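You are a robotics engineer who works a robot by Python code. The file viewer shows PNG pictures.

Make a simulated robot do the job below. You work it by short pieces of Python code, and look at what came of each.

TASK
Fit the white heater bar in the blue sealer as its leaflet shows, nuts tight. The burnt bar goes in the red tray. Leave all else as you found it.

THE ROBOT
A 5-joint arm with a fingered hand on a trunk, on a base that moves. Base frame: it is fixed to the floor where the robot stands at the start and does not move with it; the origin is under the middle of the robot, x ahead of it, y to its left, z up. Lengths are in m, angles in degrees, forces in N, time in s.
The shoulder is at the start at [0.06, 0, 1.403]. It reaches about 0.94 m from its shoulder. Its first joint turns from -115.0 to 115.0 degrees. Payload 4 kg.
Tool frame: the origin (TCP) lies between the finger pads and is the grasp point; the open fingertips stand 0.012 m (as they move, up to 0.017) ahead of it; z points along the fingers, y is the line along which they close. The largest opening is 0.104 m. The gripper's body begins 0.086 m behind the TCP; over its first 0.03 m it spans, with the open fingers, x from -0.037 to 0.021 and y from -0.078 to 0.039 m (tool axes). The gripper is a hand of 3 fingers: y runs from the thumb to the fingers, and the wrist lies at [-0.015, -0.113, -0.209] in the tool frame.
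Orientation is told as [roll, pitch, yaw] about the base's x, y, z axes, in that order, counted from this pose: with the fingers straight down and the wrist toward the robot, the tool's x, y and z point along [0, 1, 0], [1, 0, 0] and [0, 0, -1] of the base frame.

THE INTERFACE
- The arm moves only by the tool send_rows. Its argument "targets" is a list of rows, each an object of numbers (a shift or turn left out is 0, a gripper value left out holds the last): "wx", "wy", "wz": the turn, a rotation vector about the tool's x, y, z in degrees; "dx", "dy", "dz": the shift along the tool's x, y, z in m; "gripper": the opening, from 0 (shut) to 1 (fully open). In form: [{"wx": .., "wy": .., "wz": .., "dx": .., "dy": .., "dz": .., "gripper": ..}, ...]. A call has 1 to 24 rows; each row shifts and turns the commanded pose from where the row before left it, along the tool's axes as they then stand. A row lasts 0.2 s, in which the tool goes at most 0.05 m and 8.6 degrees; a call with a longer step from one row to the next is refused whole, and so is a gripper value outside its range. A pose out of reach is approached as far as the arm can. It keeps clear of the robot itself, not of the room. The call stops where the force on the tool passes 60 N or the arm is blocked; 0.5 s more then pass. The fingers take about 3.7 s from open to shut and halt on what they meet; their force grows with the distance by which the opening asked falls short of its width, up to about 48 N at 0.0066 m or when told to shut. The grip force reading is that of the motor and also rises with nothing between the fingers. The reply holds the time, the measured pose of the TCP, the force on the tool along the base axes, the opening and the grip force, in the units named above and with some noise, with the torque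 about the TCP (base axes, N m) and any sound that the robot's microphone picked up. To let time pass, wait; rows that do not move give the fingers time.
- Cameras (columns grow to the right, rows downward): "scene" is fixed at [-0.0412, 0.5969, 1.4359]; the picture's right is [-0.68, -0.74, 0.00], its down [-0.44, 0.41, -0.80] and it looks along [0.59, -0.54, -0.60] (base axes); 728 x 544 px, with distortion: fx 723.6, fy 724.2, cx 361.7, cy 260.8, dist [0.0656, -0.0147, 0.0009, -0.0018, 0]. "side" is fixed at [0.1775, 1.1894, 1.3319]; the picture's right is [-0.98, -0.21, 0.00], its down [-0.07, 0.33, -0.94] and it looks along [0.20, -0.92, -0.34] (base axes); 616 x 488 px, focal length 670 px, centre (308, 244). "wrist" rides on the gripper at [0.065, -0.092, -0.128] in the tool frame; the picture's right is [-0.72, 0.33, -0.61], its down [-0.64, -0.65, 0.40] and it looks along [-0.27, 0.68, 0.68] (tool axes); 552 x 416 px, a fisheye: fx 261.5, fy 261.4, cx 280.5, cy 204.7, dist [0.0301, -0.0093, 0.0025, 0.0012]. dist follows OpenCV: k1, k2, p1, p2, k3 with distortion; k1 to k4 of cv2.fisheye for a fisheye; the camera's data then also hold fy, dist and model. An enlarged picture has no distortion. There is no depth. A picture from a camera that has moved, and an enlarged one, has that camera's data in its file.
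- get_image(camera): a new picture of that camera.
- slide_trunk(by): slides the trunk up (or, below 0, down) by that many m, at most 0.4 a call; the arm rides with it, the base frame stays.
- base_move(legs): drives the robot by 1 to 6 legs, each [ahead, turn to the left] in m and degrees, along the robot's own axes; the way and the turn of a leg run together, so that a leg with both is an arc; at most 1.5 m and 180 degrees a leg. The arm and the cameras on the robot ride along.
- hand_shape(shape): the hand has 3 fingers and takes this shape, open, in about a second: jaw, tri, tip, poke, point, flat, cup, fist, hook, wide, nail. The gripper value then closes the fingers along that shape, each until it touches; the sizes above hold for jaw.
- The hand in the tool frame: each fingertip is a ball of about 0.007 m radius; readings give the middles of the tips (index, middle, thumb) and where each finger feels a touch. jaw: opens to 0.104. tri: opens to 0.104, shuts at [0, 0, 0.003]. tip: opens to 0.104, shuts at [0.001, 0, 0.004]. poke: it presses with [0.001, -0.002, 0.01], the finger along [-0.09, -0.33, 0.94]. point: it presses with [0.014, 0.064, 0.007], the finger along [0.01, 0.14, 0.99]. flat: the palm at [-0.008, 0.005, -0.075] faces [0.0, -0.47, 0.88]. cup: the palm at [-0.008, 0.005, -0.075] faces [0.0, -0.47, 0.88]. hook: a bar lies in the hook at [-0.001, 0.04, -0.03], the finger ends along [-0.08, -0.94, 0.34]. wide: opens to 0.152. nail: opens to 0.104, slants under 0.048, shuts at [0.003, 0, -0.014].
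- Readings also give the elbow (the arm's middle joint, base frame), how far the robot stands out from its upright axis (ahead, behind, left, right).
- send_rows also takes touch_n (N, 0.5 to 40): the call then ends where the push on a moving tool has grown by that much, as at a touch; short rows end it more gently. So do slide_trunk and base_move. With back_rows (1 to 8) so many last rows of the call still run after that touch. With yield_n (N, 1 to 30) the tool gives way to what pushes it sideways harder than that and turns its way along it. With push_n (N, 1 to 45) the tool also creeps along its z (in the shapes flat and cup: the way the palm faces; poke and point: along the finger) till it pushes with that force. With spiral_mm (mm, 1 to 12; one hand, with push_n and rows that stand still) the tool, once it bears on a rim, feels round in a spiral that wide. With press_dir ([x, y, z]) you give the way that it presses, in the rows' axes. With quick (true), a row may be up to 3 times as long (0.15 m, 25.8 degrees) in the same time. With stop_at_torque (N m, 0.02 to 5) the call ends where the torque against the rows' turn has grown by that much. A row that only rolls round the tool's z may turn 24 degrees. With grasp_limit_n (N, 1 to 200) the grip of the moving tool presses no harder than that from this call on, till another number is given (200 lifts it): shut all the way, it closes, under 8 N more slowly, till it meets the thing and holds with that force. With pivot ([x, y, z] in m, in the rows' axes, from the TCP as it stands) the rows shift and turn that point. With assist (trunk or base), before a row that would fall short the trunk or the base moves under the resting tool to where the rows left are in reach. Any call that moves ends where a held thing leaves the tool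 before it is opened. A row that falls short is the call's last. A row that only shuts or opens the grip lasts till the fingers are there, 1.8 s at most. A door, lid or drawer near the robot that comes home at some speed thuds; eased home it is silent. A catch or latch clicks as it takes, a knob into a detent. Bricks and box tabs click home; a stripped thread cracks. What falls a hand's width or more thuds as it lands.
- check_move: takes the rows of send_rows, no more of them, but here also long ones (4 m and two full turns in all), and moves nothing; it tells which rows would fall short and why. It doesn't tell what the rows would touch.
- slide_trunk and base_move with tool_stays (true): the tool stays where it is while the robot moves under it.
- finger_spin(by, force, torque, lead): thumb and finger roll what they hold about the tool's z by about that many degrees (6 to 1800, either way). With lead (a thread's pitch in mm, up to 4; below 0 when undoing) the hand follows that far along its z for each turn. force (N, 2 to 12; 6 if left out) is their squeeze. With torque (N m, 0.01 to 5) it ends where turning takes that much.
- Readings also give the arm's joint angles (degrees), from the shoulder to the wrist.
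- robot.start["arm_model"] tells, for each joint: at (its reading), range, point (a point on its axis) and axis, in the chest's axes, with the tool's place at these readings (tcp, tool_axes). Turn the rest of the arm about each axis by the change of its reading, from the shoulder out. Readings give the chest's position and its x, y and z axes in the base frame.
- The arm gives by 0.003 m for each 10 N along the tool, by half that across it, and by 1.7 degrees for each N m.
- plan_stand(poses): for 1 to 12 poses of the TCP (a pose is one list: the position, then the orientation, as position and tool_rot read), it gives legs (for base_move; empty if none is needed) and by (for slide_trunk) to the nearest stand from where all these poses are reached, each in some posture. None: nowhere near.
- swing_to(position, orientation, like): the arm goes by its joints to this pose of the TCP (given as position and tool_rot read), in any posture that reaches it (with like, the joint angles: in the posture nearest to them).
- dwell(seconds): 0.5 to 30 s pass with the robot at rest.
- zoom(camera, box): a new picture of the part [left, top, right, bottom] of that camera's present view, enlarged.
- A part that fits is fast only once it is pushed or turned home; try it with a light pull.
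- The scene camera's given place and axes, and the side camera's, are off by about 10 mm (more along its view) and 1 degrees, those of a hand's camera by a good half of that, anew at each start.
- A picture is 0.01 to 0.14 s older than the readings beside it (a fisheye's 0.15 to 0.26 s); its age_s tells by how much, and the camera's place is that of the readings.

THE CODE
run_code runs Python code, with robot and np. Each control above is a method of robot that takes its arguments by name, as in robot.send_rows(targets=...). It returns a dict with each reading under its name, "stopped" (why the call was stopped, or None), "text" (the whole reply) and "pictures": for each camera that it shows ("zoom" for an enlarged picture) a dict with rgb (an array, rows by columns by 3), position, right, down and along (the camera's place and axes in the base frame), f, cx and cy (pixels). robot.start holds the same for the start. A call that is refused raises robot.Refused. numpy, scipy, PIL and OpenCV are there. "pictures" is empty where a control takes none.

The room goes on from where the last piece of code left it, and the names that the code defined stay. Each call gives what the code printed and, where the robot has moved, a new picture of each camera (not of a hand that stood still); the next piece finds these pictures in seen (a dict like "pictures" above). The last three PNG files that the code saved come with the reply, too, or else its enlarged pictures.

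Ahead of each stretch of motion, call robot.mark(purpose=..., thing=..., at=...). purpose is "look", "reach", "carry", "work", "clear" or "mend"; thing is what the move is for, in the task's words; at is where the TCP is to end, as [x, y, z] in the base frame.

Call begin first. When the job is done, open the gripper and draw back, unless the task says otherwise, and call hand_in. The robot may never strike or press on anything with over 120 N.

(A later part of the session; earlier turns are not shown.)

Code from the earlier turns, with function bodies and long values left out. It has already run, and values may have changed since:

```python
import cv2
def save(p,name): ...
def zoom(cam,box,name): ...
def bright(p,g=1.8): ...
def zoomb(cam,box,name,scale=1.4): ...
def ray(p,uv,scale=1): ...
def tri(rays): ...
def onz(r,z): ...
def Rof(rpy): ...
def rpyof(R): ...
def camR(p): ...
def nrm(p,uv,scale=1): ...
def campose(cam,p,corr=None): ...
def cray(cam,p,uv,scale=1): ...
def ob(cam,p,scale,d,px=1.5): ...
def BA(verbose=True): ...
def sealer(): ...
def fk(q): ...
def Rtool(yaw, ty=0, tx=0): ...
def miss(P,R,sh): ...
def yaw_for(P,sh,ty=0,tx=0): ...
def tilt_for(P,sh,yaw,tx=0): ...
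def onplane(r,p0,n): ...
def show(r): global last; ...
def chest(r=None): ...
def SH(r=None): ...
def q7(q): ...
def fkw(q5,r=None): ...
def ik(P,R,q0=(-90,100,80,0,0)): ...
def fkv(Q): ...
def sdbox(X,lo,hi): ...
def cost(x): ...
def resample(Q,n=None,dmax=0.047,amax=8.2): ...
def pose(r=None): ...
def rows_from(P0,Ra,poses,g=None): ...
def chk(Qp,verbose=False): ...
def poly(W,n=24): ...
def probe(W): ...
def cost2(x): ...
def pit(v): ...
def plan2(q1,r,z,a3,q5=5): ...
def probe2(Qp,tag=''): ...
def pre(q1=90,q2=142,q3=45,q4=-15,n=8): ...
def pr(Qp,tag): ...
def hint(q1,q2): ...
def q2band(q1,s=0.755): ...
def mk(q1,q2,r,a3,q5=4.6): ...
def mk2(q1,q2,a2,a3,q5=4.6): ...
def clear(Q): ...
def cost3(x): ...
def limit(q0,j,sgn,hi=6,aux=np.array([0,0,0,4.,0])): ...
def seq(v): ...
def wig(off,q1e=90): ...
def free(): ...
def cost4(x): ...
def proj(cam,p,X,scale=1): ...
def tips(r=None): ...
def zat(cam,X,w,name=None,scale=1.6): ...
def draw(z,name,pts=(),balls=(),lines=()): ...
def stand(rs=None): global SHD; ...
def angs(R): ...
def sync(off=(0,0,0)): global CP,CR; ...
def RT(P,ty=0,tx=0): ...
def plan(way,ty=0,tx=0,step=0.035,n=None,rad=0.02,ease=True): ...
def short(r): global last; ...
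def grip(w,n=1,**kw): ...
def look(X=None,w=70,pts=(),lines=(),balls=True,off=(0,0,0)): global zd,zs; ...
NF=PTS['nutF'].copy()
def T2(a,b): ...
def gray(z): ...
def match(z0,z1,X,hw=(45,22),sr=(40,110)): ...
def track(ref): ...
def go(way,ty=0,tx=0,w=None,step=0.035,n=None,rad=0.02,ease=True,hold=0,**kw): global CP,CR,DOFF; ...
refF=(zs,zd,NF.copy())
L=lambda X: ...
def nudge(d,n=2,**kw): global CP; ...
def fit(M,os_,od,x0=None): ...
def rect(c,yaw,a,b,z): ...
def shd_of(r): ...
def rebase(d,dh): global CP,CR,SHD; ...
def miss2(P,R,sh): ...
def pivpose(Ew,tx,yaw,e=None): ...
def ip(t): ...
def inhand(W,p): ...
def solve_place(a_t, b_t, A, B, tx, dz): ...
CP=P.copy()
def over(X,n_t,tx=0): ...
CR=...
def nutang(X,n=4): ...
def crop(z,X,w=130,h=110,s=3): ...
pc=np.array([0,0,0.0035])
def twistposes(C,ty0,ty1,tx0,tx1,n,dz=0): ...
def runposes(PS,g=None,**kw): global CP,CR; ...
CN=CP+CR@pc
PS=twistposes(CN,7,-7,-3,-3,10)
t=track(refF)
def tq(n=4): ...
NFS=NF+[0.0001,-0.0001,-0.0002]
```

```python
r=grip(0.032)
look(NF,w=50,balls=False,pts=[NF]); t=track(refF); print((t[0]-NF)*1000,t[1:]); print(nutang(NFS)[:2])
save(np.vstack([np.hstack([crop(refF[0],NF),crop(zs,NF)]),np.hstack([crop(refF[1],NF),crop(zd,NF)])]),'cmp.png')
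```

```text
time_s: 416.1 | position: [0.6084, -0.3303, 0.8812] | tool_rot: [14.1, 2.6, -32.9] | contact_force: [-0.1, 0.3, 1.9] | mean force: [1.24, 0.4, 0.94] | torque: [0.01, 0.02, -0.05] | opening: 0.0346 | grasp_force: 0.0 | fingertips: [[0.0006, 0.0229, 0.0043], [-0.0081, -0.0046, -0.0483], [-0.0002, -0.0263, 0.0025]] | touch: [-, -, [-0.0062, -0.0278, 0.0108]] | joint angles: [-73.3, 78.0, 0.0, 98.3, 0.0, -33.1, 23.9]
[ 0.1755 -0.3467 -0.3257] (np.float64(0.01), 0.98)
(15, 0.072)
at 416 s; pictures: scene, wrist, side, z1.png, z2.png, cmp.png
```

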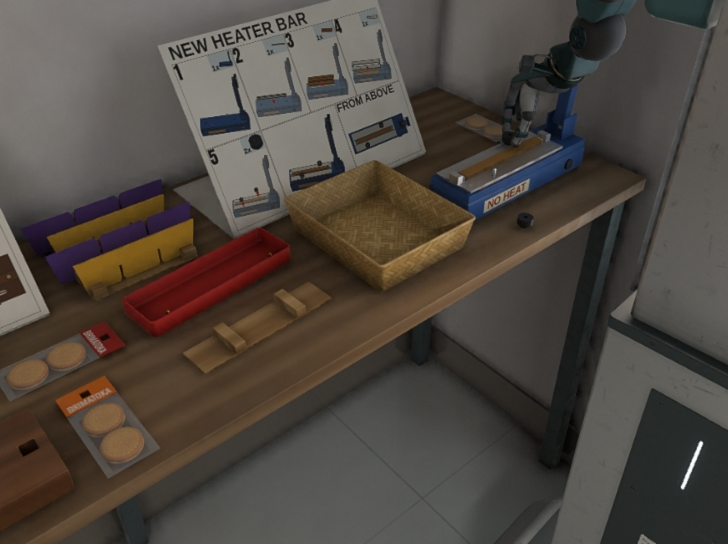

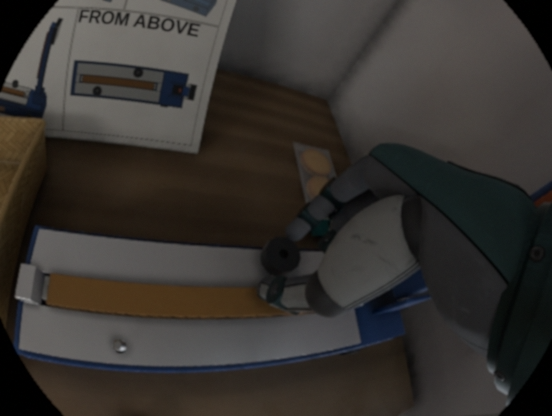

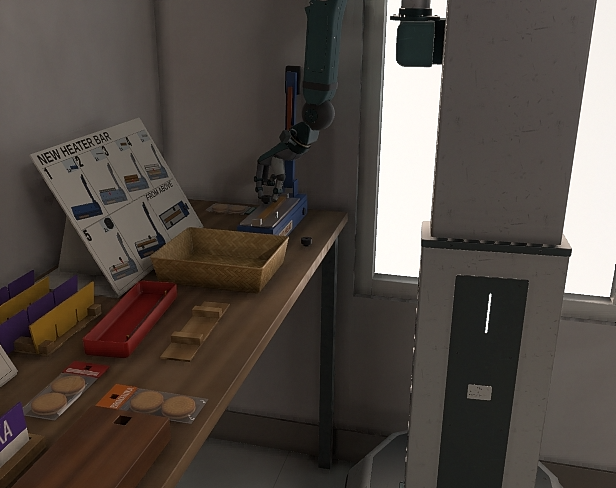

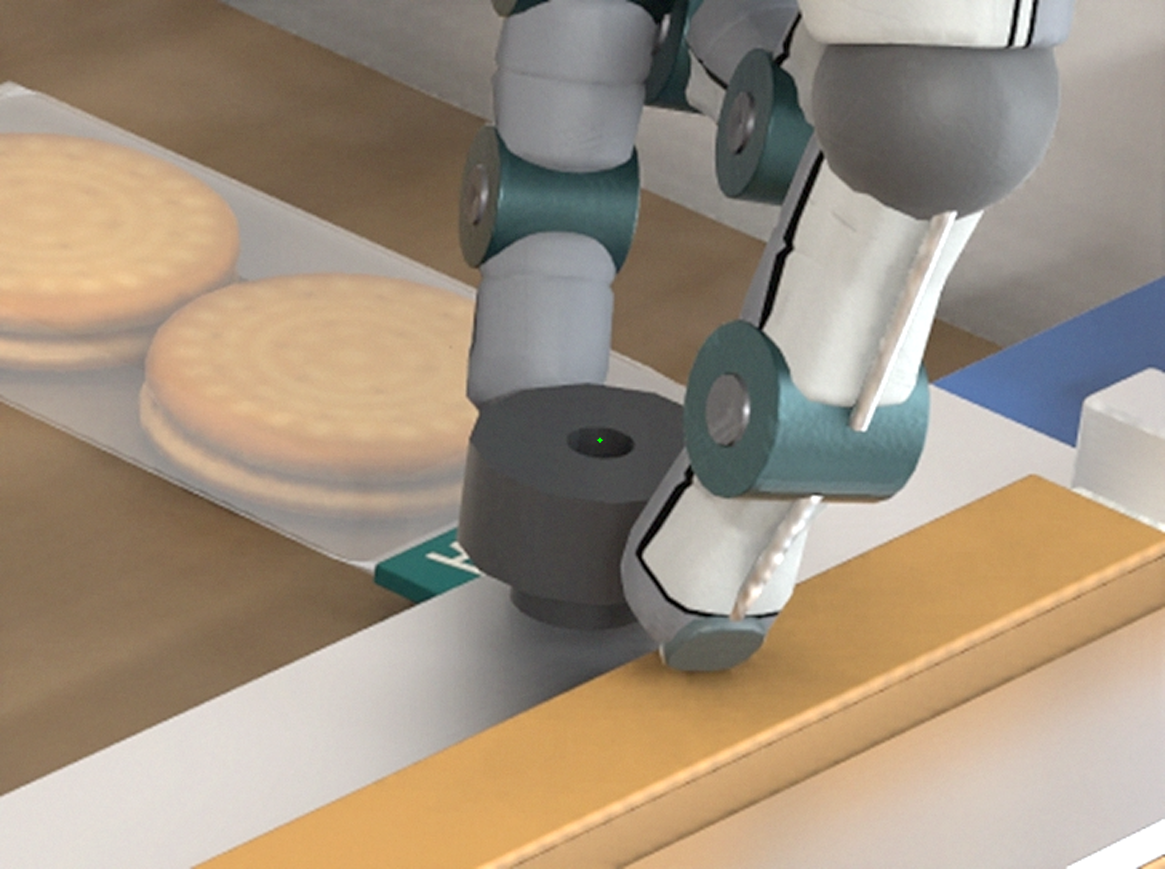

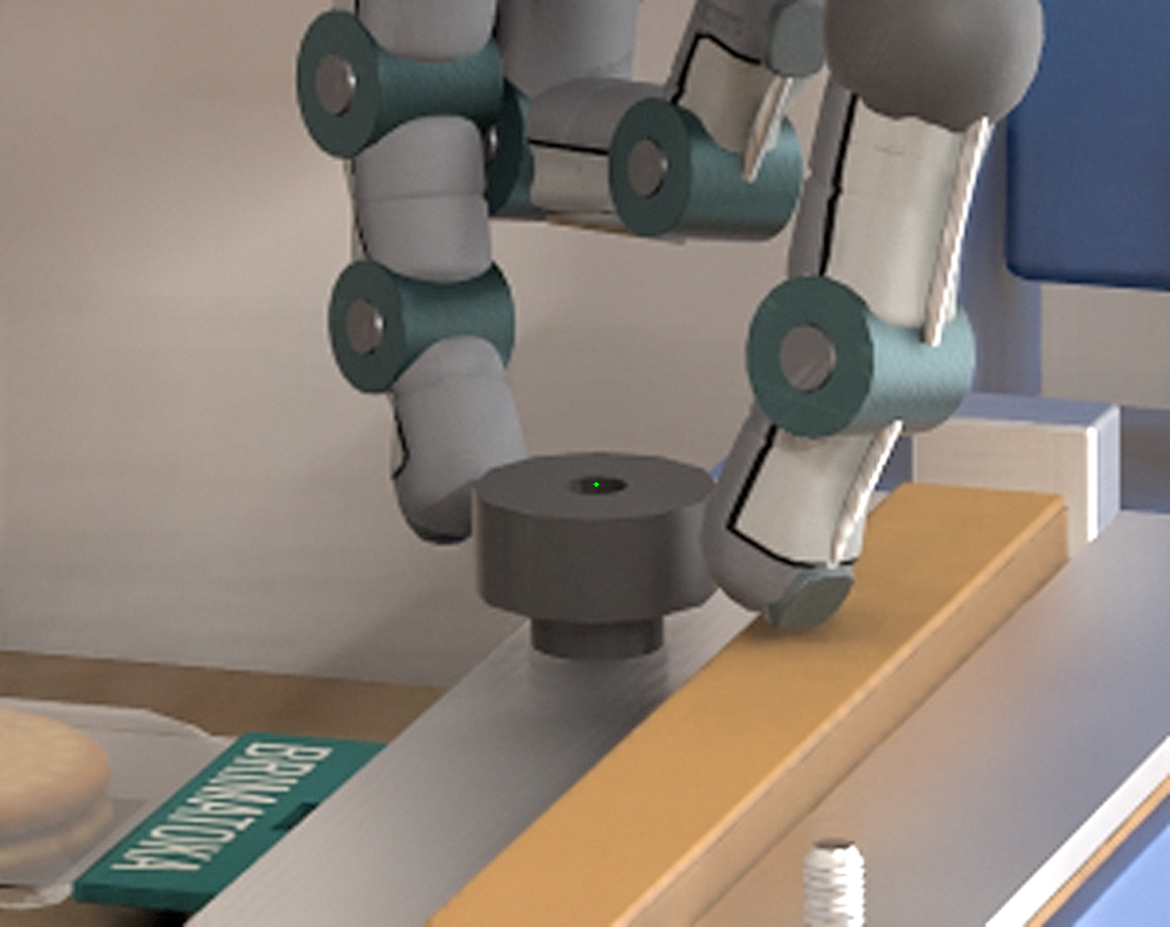

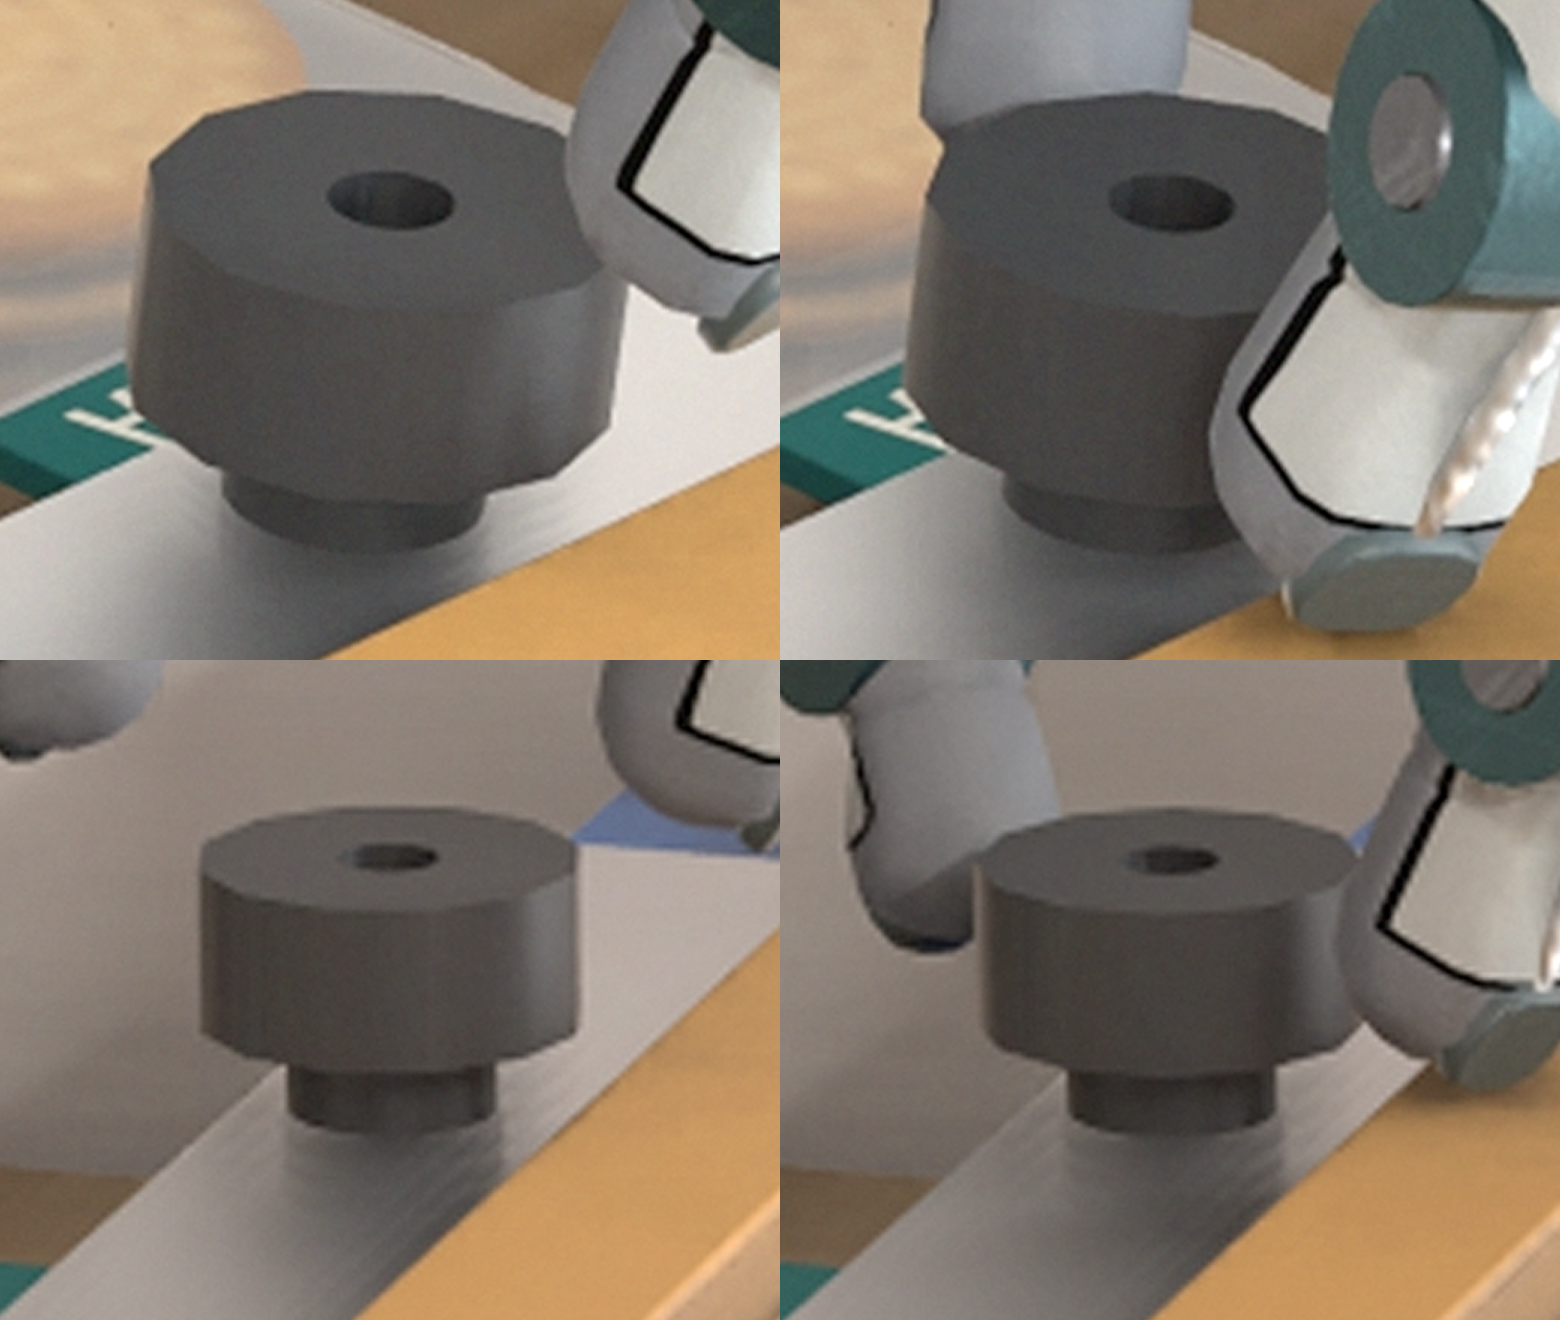

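```python
z=robot.zoom(camera='scene',box=[195,95,375,240])['pictures']['zoom']; save(cv2.resize(bright(z),None,fx=1.7,fy=1.7,interpolation=cv2.INTER_CUBIC),'lf.png')
z=robot.zoom(camera='scene',box=[160,0,430,150])['pictures']['zoom']; save(cv2.resize(bright(z),None,fx=2,fy=2,interpolation=cv2.INTER_CUBIC),'lf2.png')
```

```text
at 416 s; pictures: lf.png, lf2.png
```

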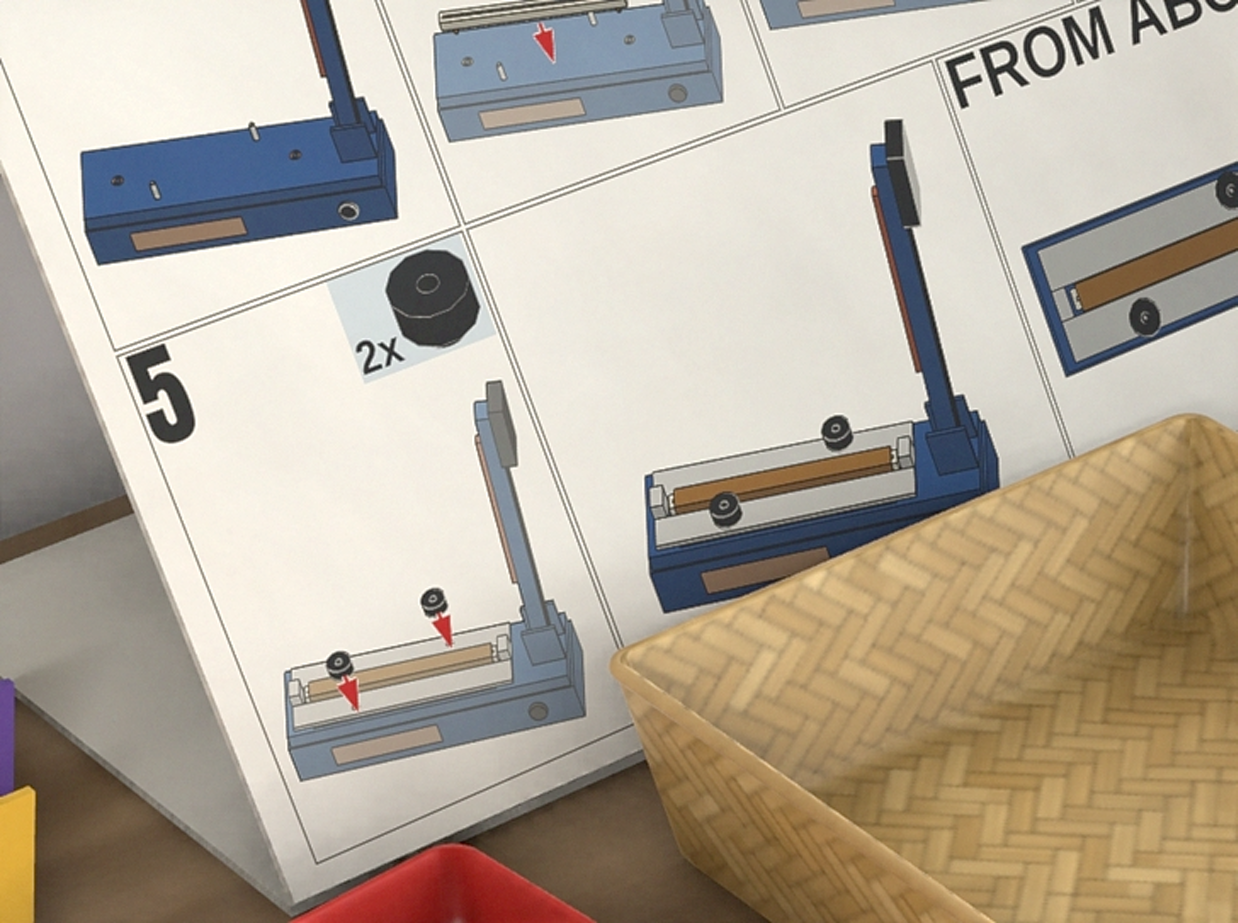

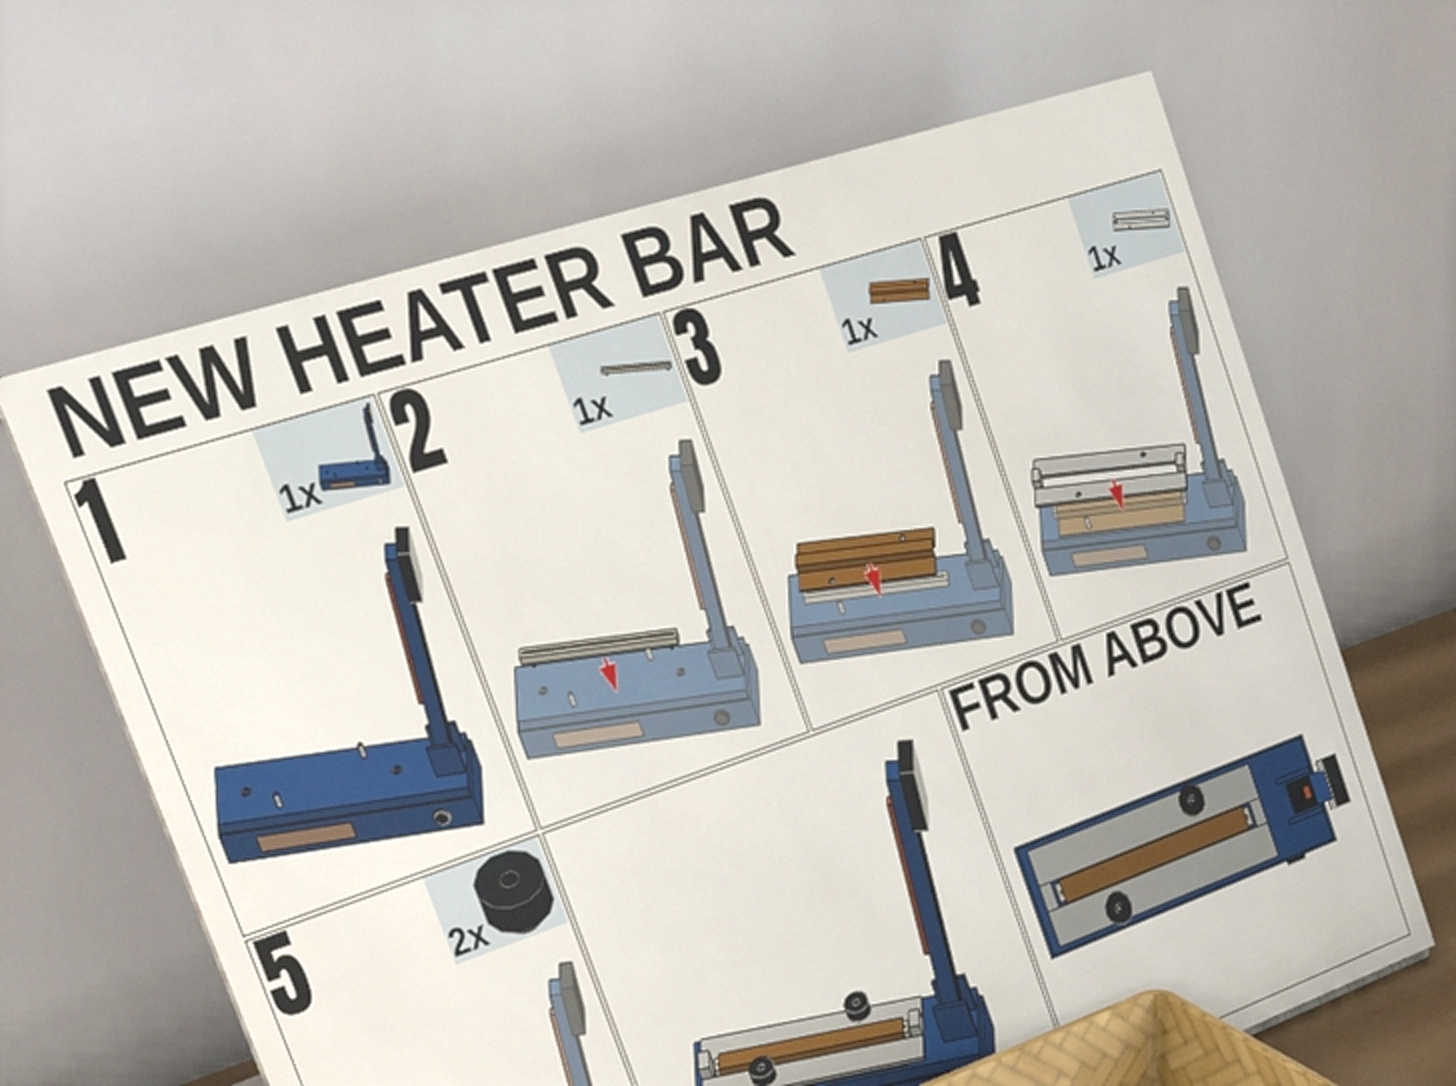

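```python
robot.mark(purpose='work',thing='nut',at=CP.tolist())
CN=CN+[0,0.0008,0.0005]
PS=twistposes(CN,-14,15,-3,-3,8)
c=robot.check_move(targets=rows_from(CP,CR,PS)); assert 'every row is in reach' in c['text'],c['text']
r=runposes(PS)
r=grip(0.0,grasp_limit_n=25)
t0=r['torque'][2]
look(NF,w=50,balls=False,pts=[NF])
```

```text
time_s: 418.7 | position: [0.609, -0.328, 0.8823] | tool_rot: [-15.2, 2.2, 9.8] | contact_force: [0.3, -0.4, 0.0] | torque: [0.02, 0.03, -0.02] | opening: 0.0328 | grasp_force: 0.0 | fingertips: [[0.0006, 0.0229, 0.0043], [-0.0081, -0.0046, -0.0483], [-0.0004, -0.0234, 0.0024]] | touch: [-, -, [0.0033, -0.0274, 0.012]] | joint angles: [-76.9, 77.2, 0.0, 97.7, 0.0, -32.4, -25.5]
time_s: 420.2 | position: [0.6089, -0.3284, 0.8825] | tool_rot: [-15.2, 2.1, 9.8] | contact_force: [-0.8, 2.4, 1.8] | mean force: [-0.06, -0.01, 0.8] | torque: [0.02, -0.05, 0.0] | opening: 0.0198 | grasp_force: 23.8 | fingertips: [[0.0016, 0.0173, 0.0045], [-0.0087, -0.0037, -0.0528], [0.0016, -0.0165, 0.0035]] | touch: [[0.0011, 0.0134, 0.0037], -, [0.0005, -0.0124, 0.0038]] | joint angles: [-76.9, 77.1, 0.0, 97.7, 0.0, -32.4, -25.5]
at 420 s; pictures: scene, wrist, side, z1.png, z2.png
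```

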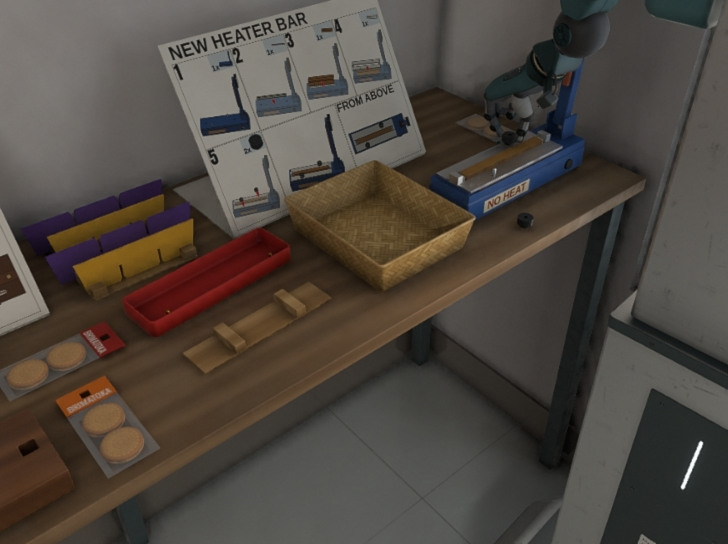

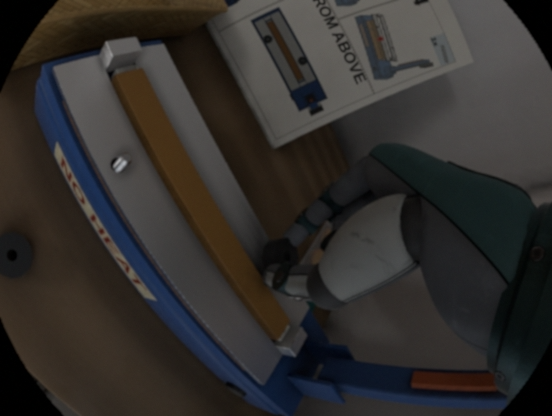

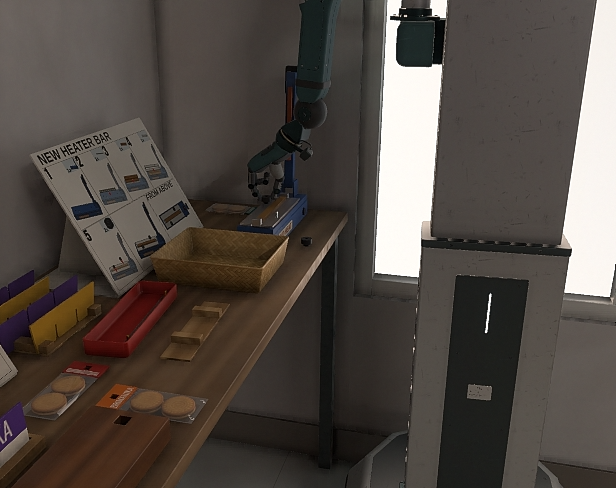

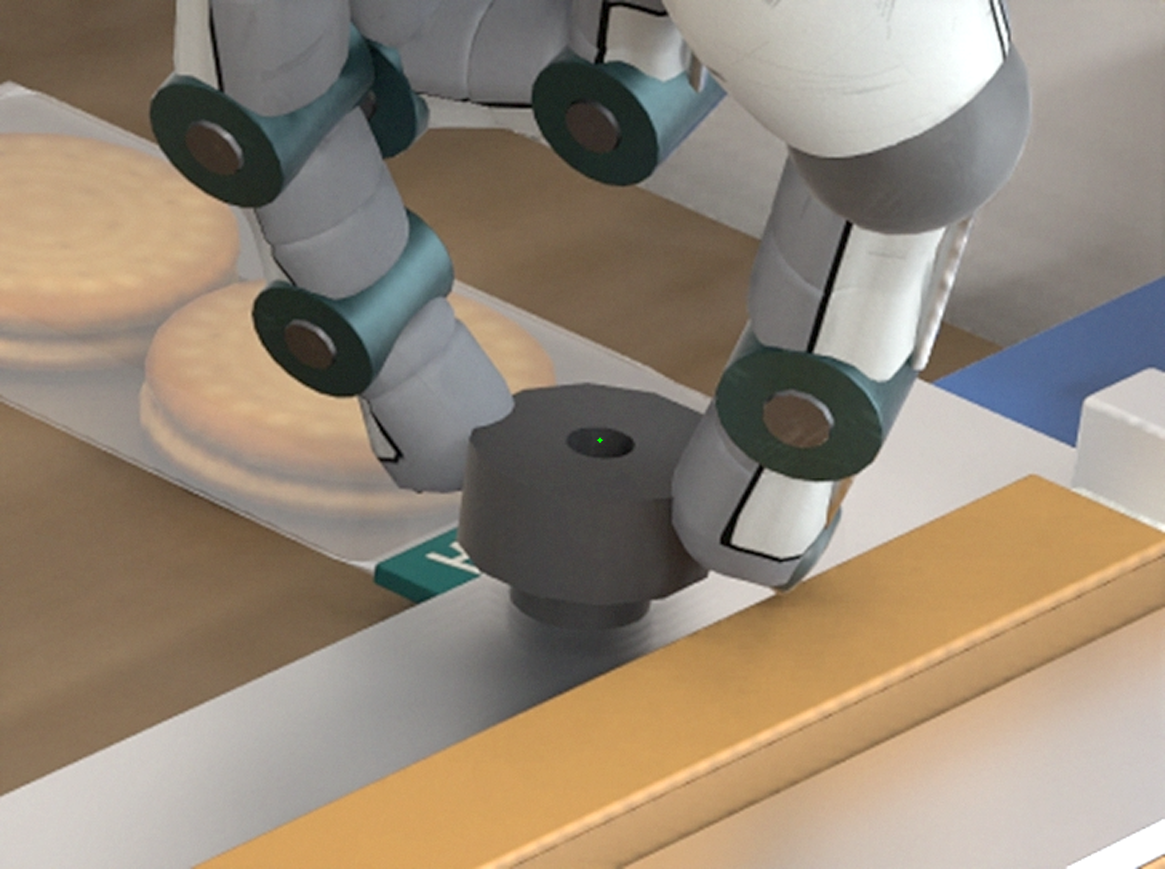

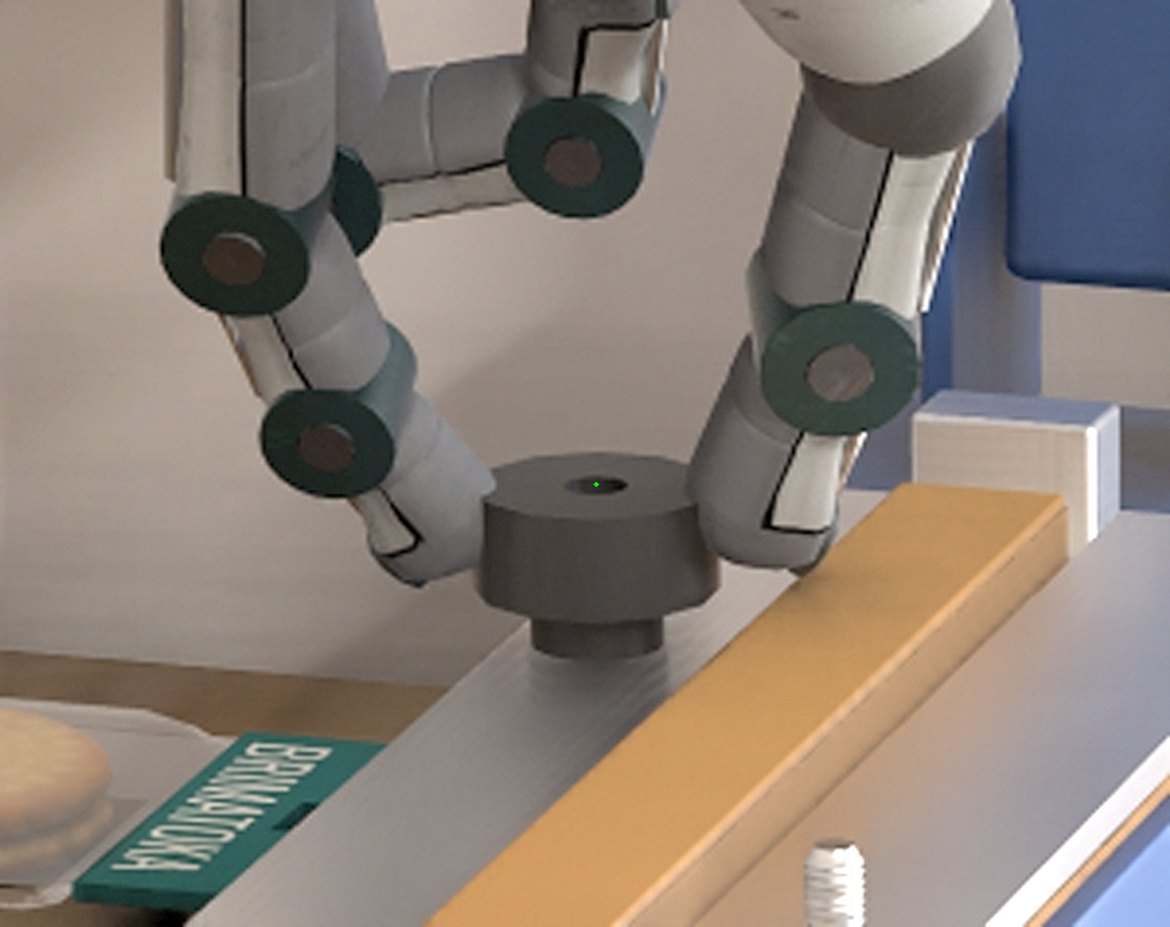

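```python
PS=twistposes(CN,15,-14,-3,-3,16,dz=-0.0005)
r=runposes(PS,stop_at_torque=0.3,grasp_limit_n=32)
print(angs(pose()[1]),r['text'].count('sound')); print('torque',tq(2))
look(NF,w=50,balls=False,pts=[NF])
```

```text
time_s: 425.3 | position: [0.6202, -0.3304, 0.8858] | tool_rot: [13.7, 1.4, -31.6] | contact_force: [11.9, 1.6, -0.9] | torque: [0.01, -0.14, 0.0] | opening: 0.0092 | grasp_force: 31.8 | fingertips: [[0.0016, 0.0031, 0.0006], [-0.0078, -0.003, -0.0592], [0.0127, 0.011, -0.0064]] | touch: [[0.0018, 0.0056, 0.0009], -, -] | joint angles: [-73.8, 77.7, 0.0, 97.3, 0.0, -32.9, 22.7] | stopped in row 16: the held thing left the tool; the commanded pose is now the measured one
(np.float64(-31.94124521773006), np.float64(-13.695830683410644), np.float64(-1.4409806114200714)) 0
torque -0.002
at 427 s; pictures: scene, wrist, side, z1.png, z2.png
```

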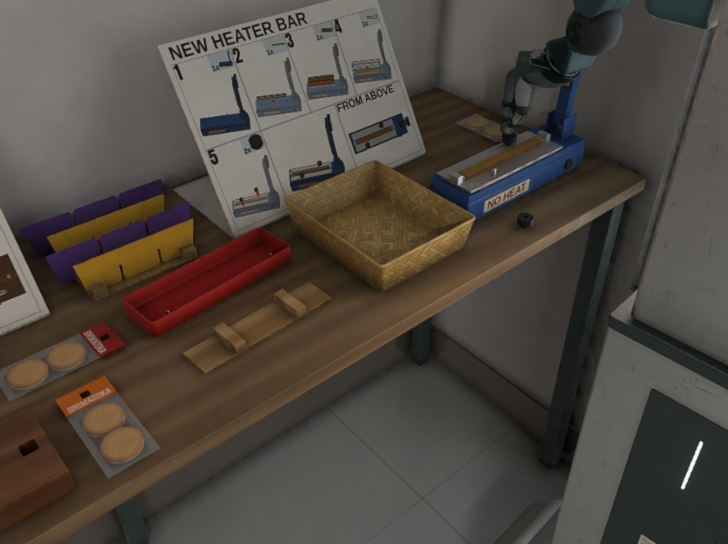

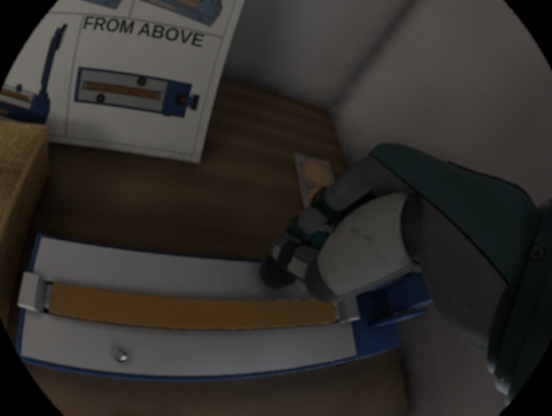

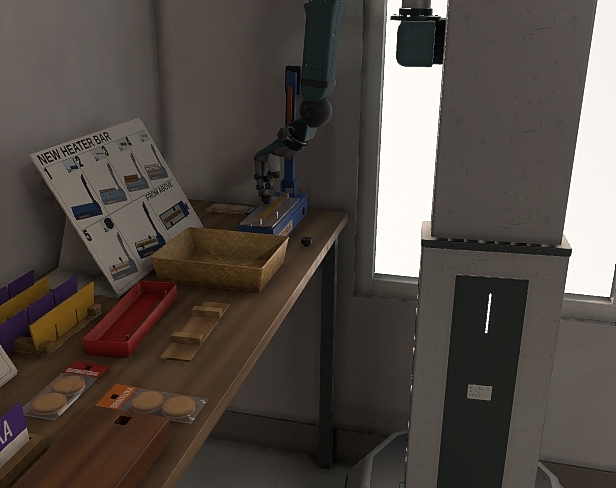

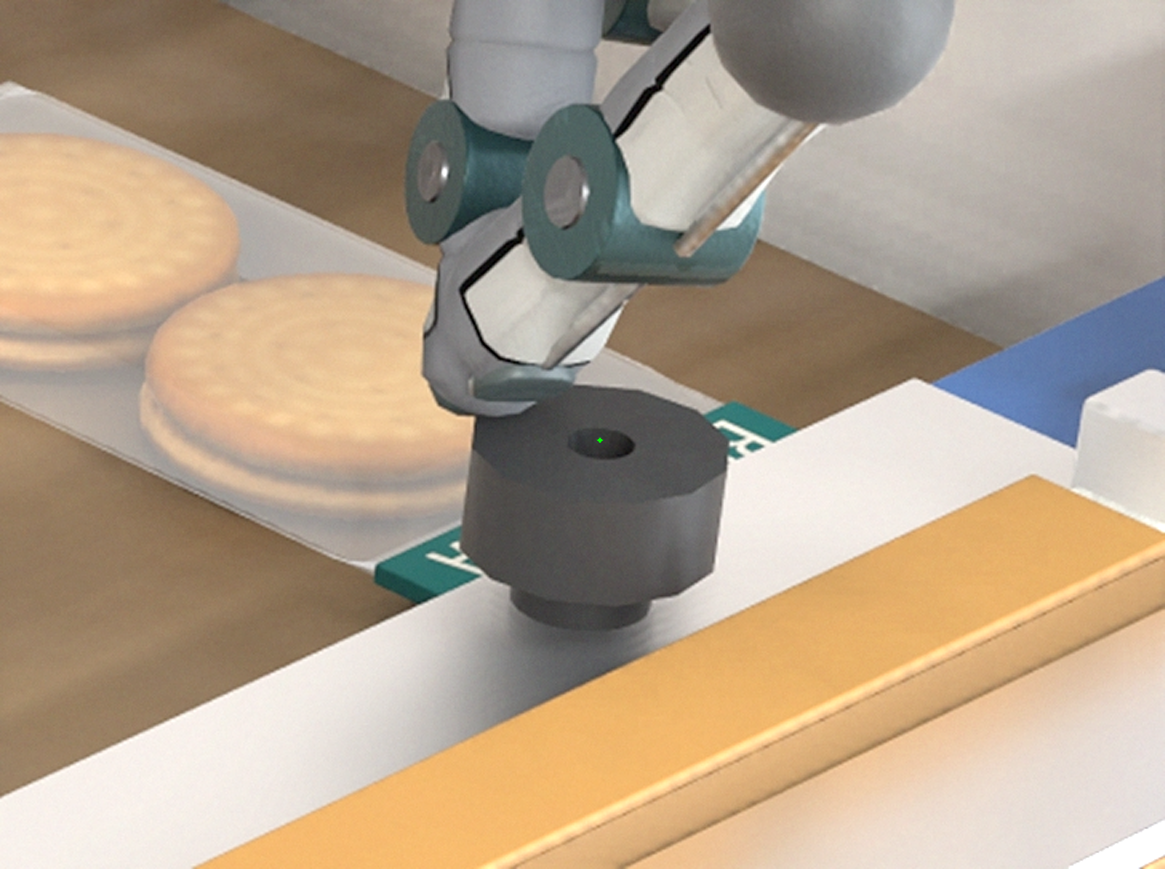

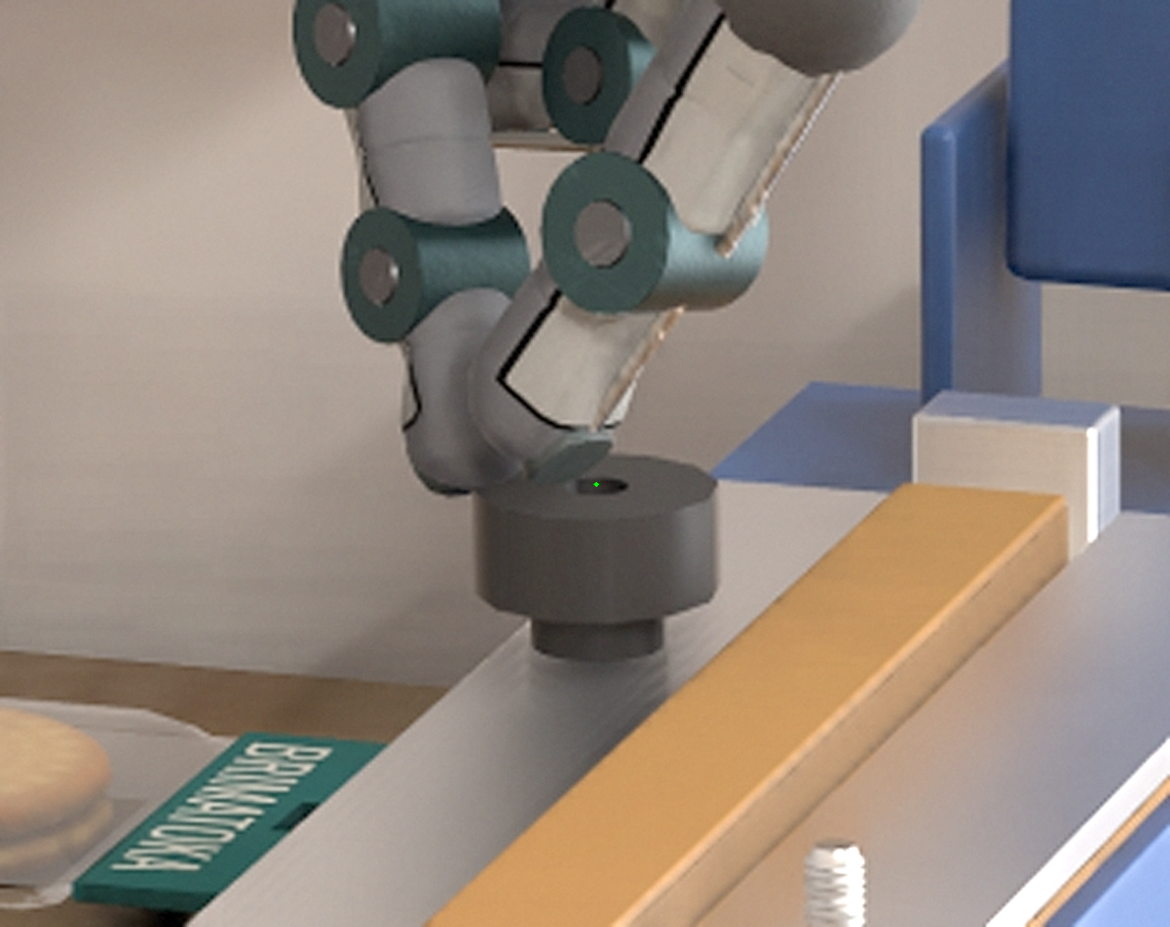

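```python
r=short(robot.send_rows(targets=[{}],grasp_limit_n=8))
DOFF=np.array([-0.0015,0.0005,0.0]); sync(-DOFF); print(CP,angs(CR),angs(RT(CP,*angs(CR)[1:])))
robot.mark(purpose='clear',thing='nut',at=[CP[0],CP[1],0.905])
a_=angs(CR)
r=go([CP+[0.002,0,0.02]],ty=a_[1]*0.7,tx=a_[2],n=3,w=0.01)
look(NF,w=50,balls=False,pts=[NF]); t=track(refF); print((t[0]-NF)*1000,t[1:]); print(nutang(NFS-[0,0,0.0001])[:2])
```

```text
time_s: 428.6 | position: [0.6174, -0.3303, 0.8892] | tool_rot: [13.6, 1.3, -31.5] | contact_force: [-1.4, -0.4, 3.3] | mean force: [5.53, -2.45, 6.17] | torque: [0.0, 0.04, 0.06] | opening: 0.0024 | grasp_force: 10.6 | fingertips: [[0.0068, 0.0015, 0.0033], [-0.0099, -0.0034, -0.0586], [0.0, -0.0092, 0.0008]] | joint angles: [-73.7, 77.2, 0.0, 97.9, 0.0, -32.9, 22.6] | stopped in row 1: the held thing left the tool; the commanded pose is now the measured one
[ 0.6189 -0.3308  0.8892] (np.float64(-31.814472957570544), np.float64(-13.596432255449793), np.float64(-1.337488792563553)) (np.float64(-31.723735696160276), np.float64(-13.596432255449805), np.float64(-1.337488792563553))
time_s: 430.4 | position: [0.6205, -0.3309, 0.9087] | tool_rot: [9.5, 1.4, -25.9] | contact_force: [0.1, -1.2, -0.3] | torque: [-0.01, 0.0, 0.02] | opening: 0.0103 | grasp_force: 0.0 | fingertips: [[0.0005, 0.013, 0.0041], [-0.0097, -0.0039, -0.0465], [0.0004, -0.0133, 0.003]] | joint angles: [-74.1, 73.7, 0.0, 99.4, 0.0, -29.7, 16.0]
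  read-cmd [-0.4 -0.1 -0.5] [ 0.03  0.02 -0.08]
[ 0.0061 -0.11   -0.1186] (np.float64(0.05), 0.98)
(23, 0.068)
at 430 s; pictures: scene, wrist, side, z1.png, z2.png
```

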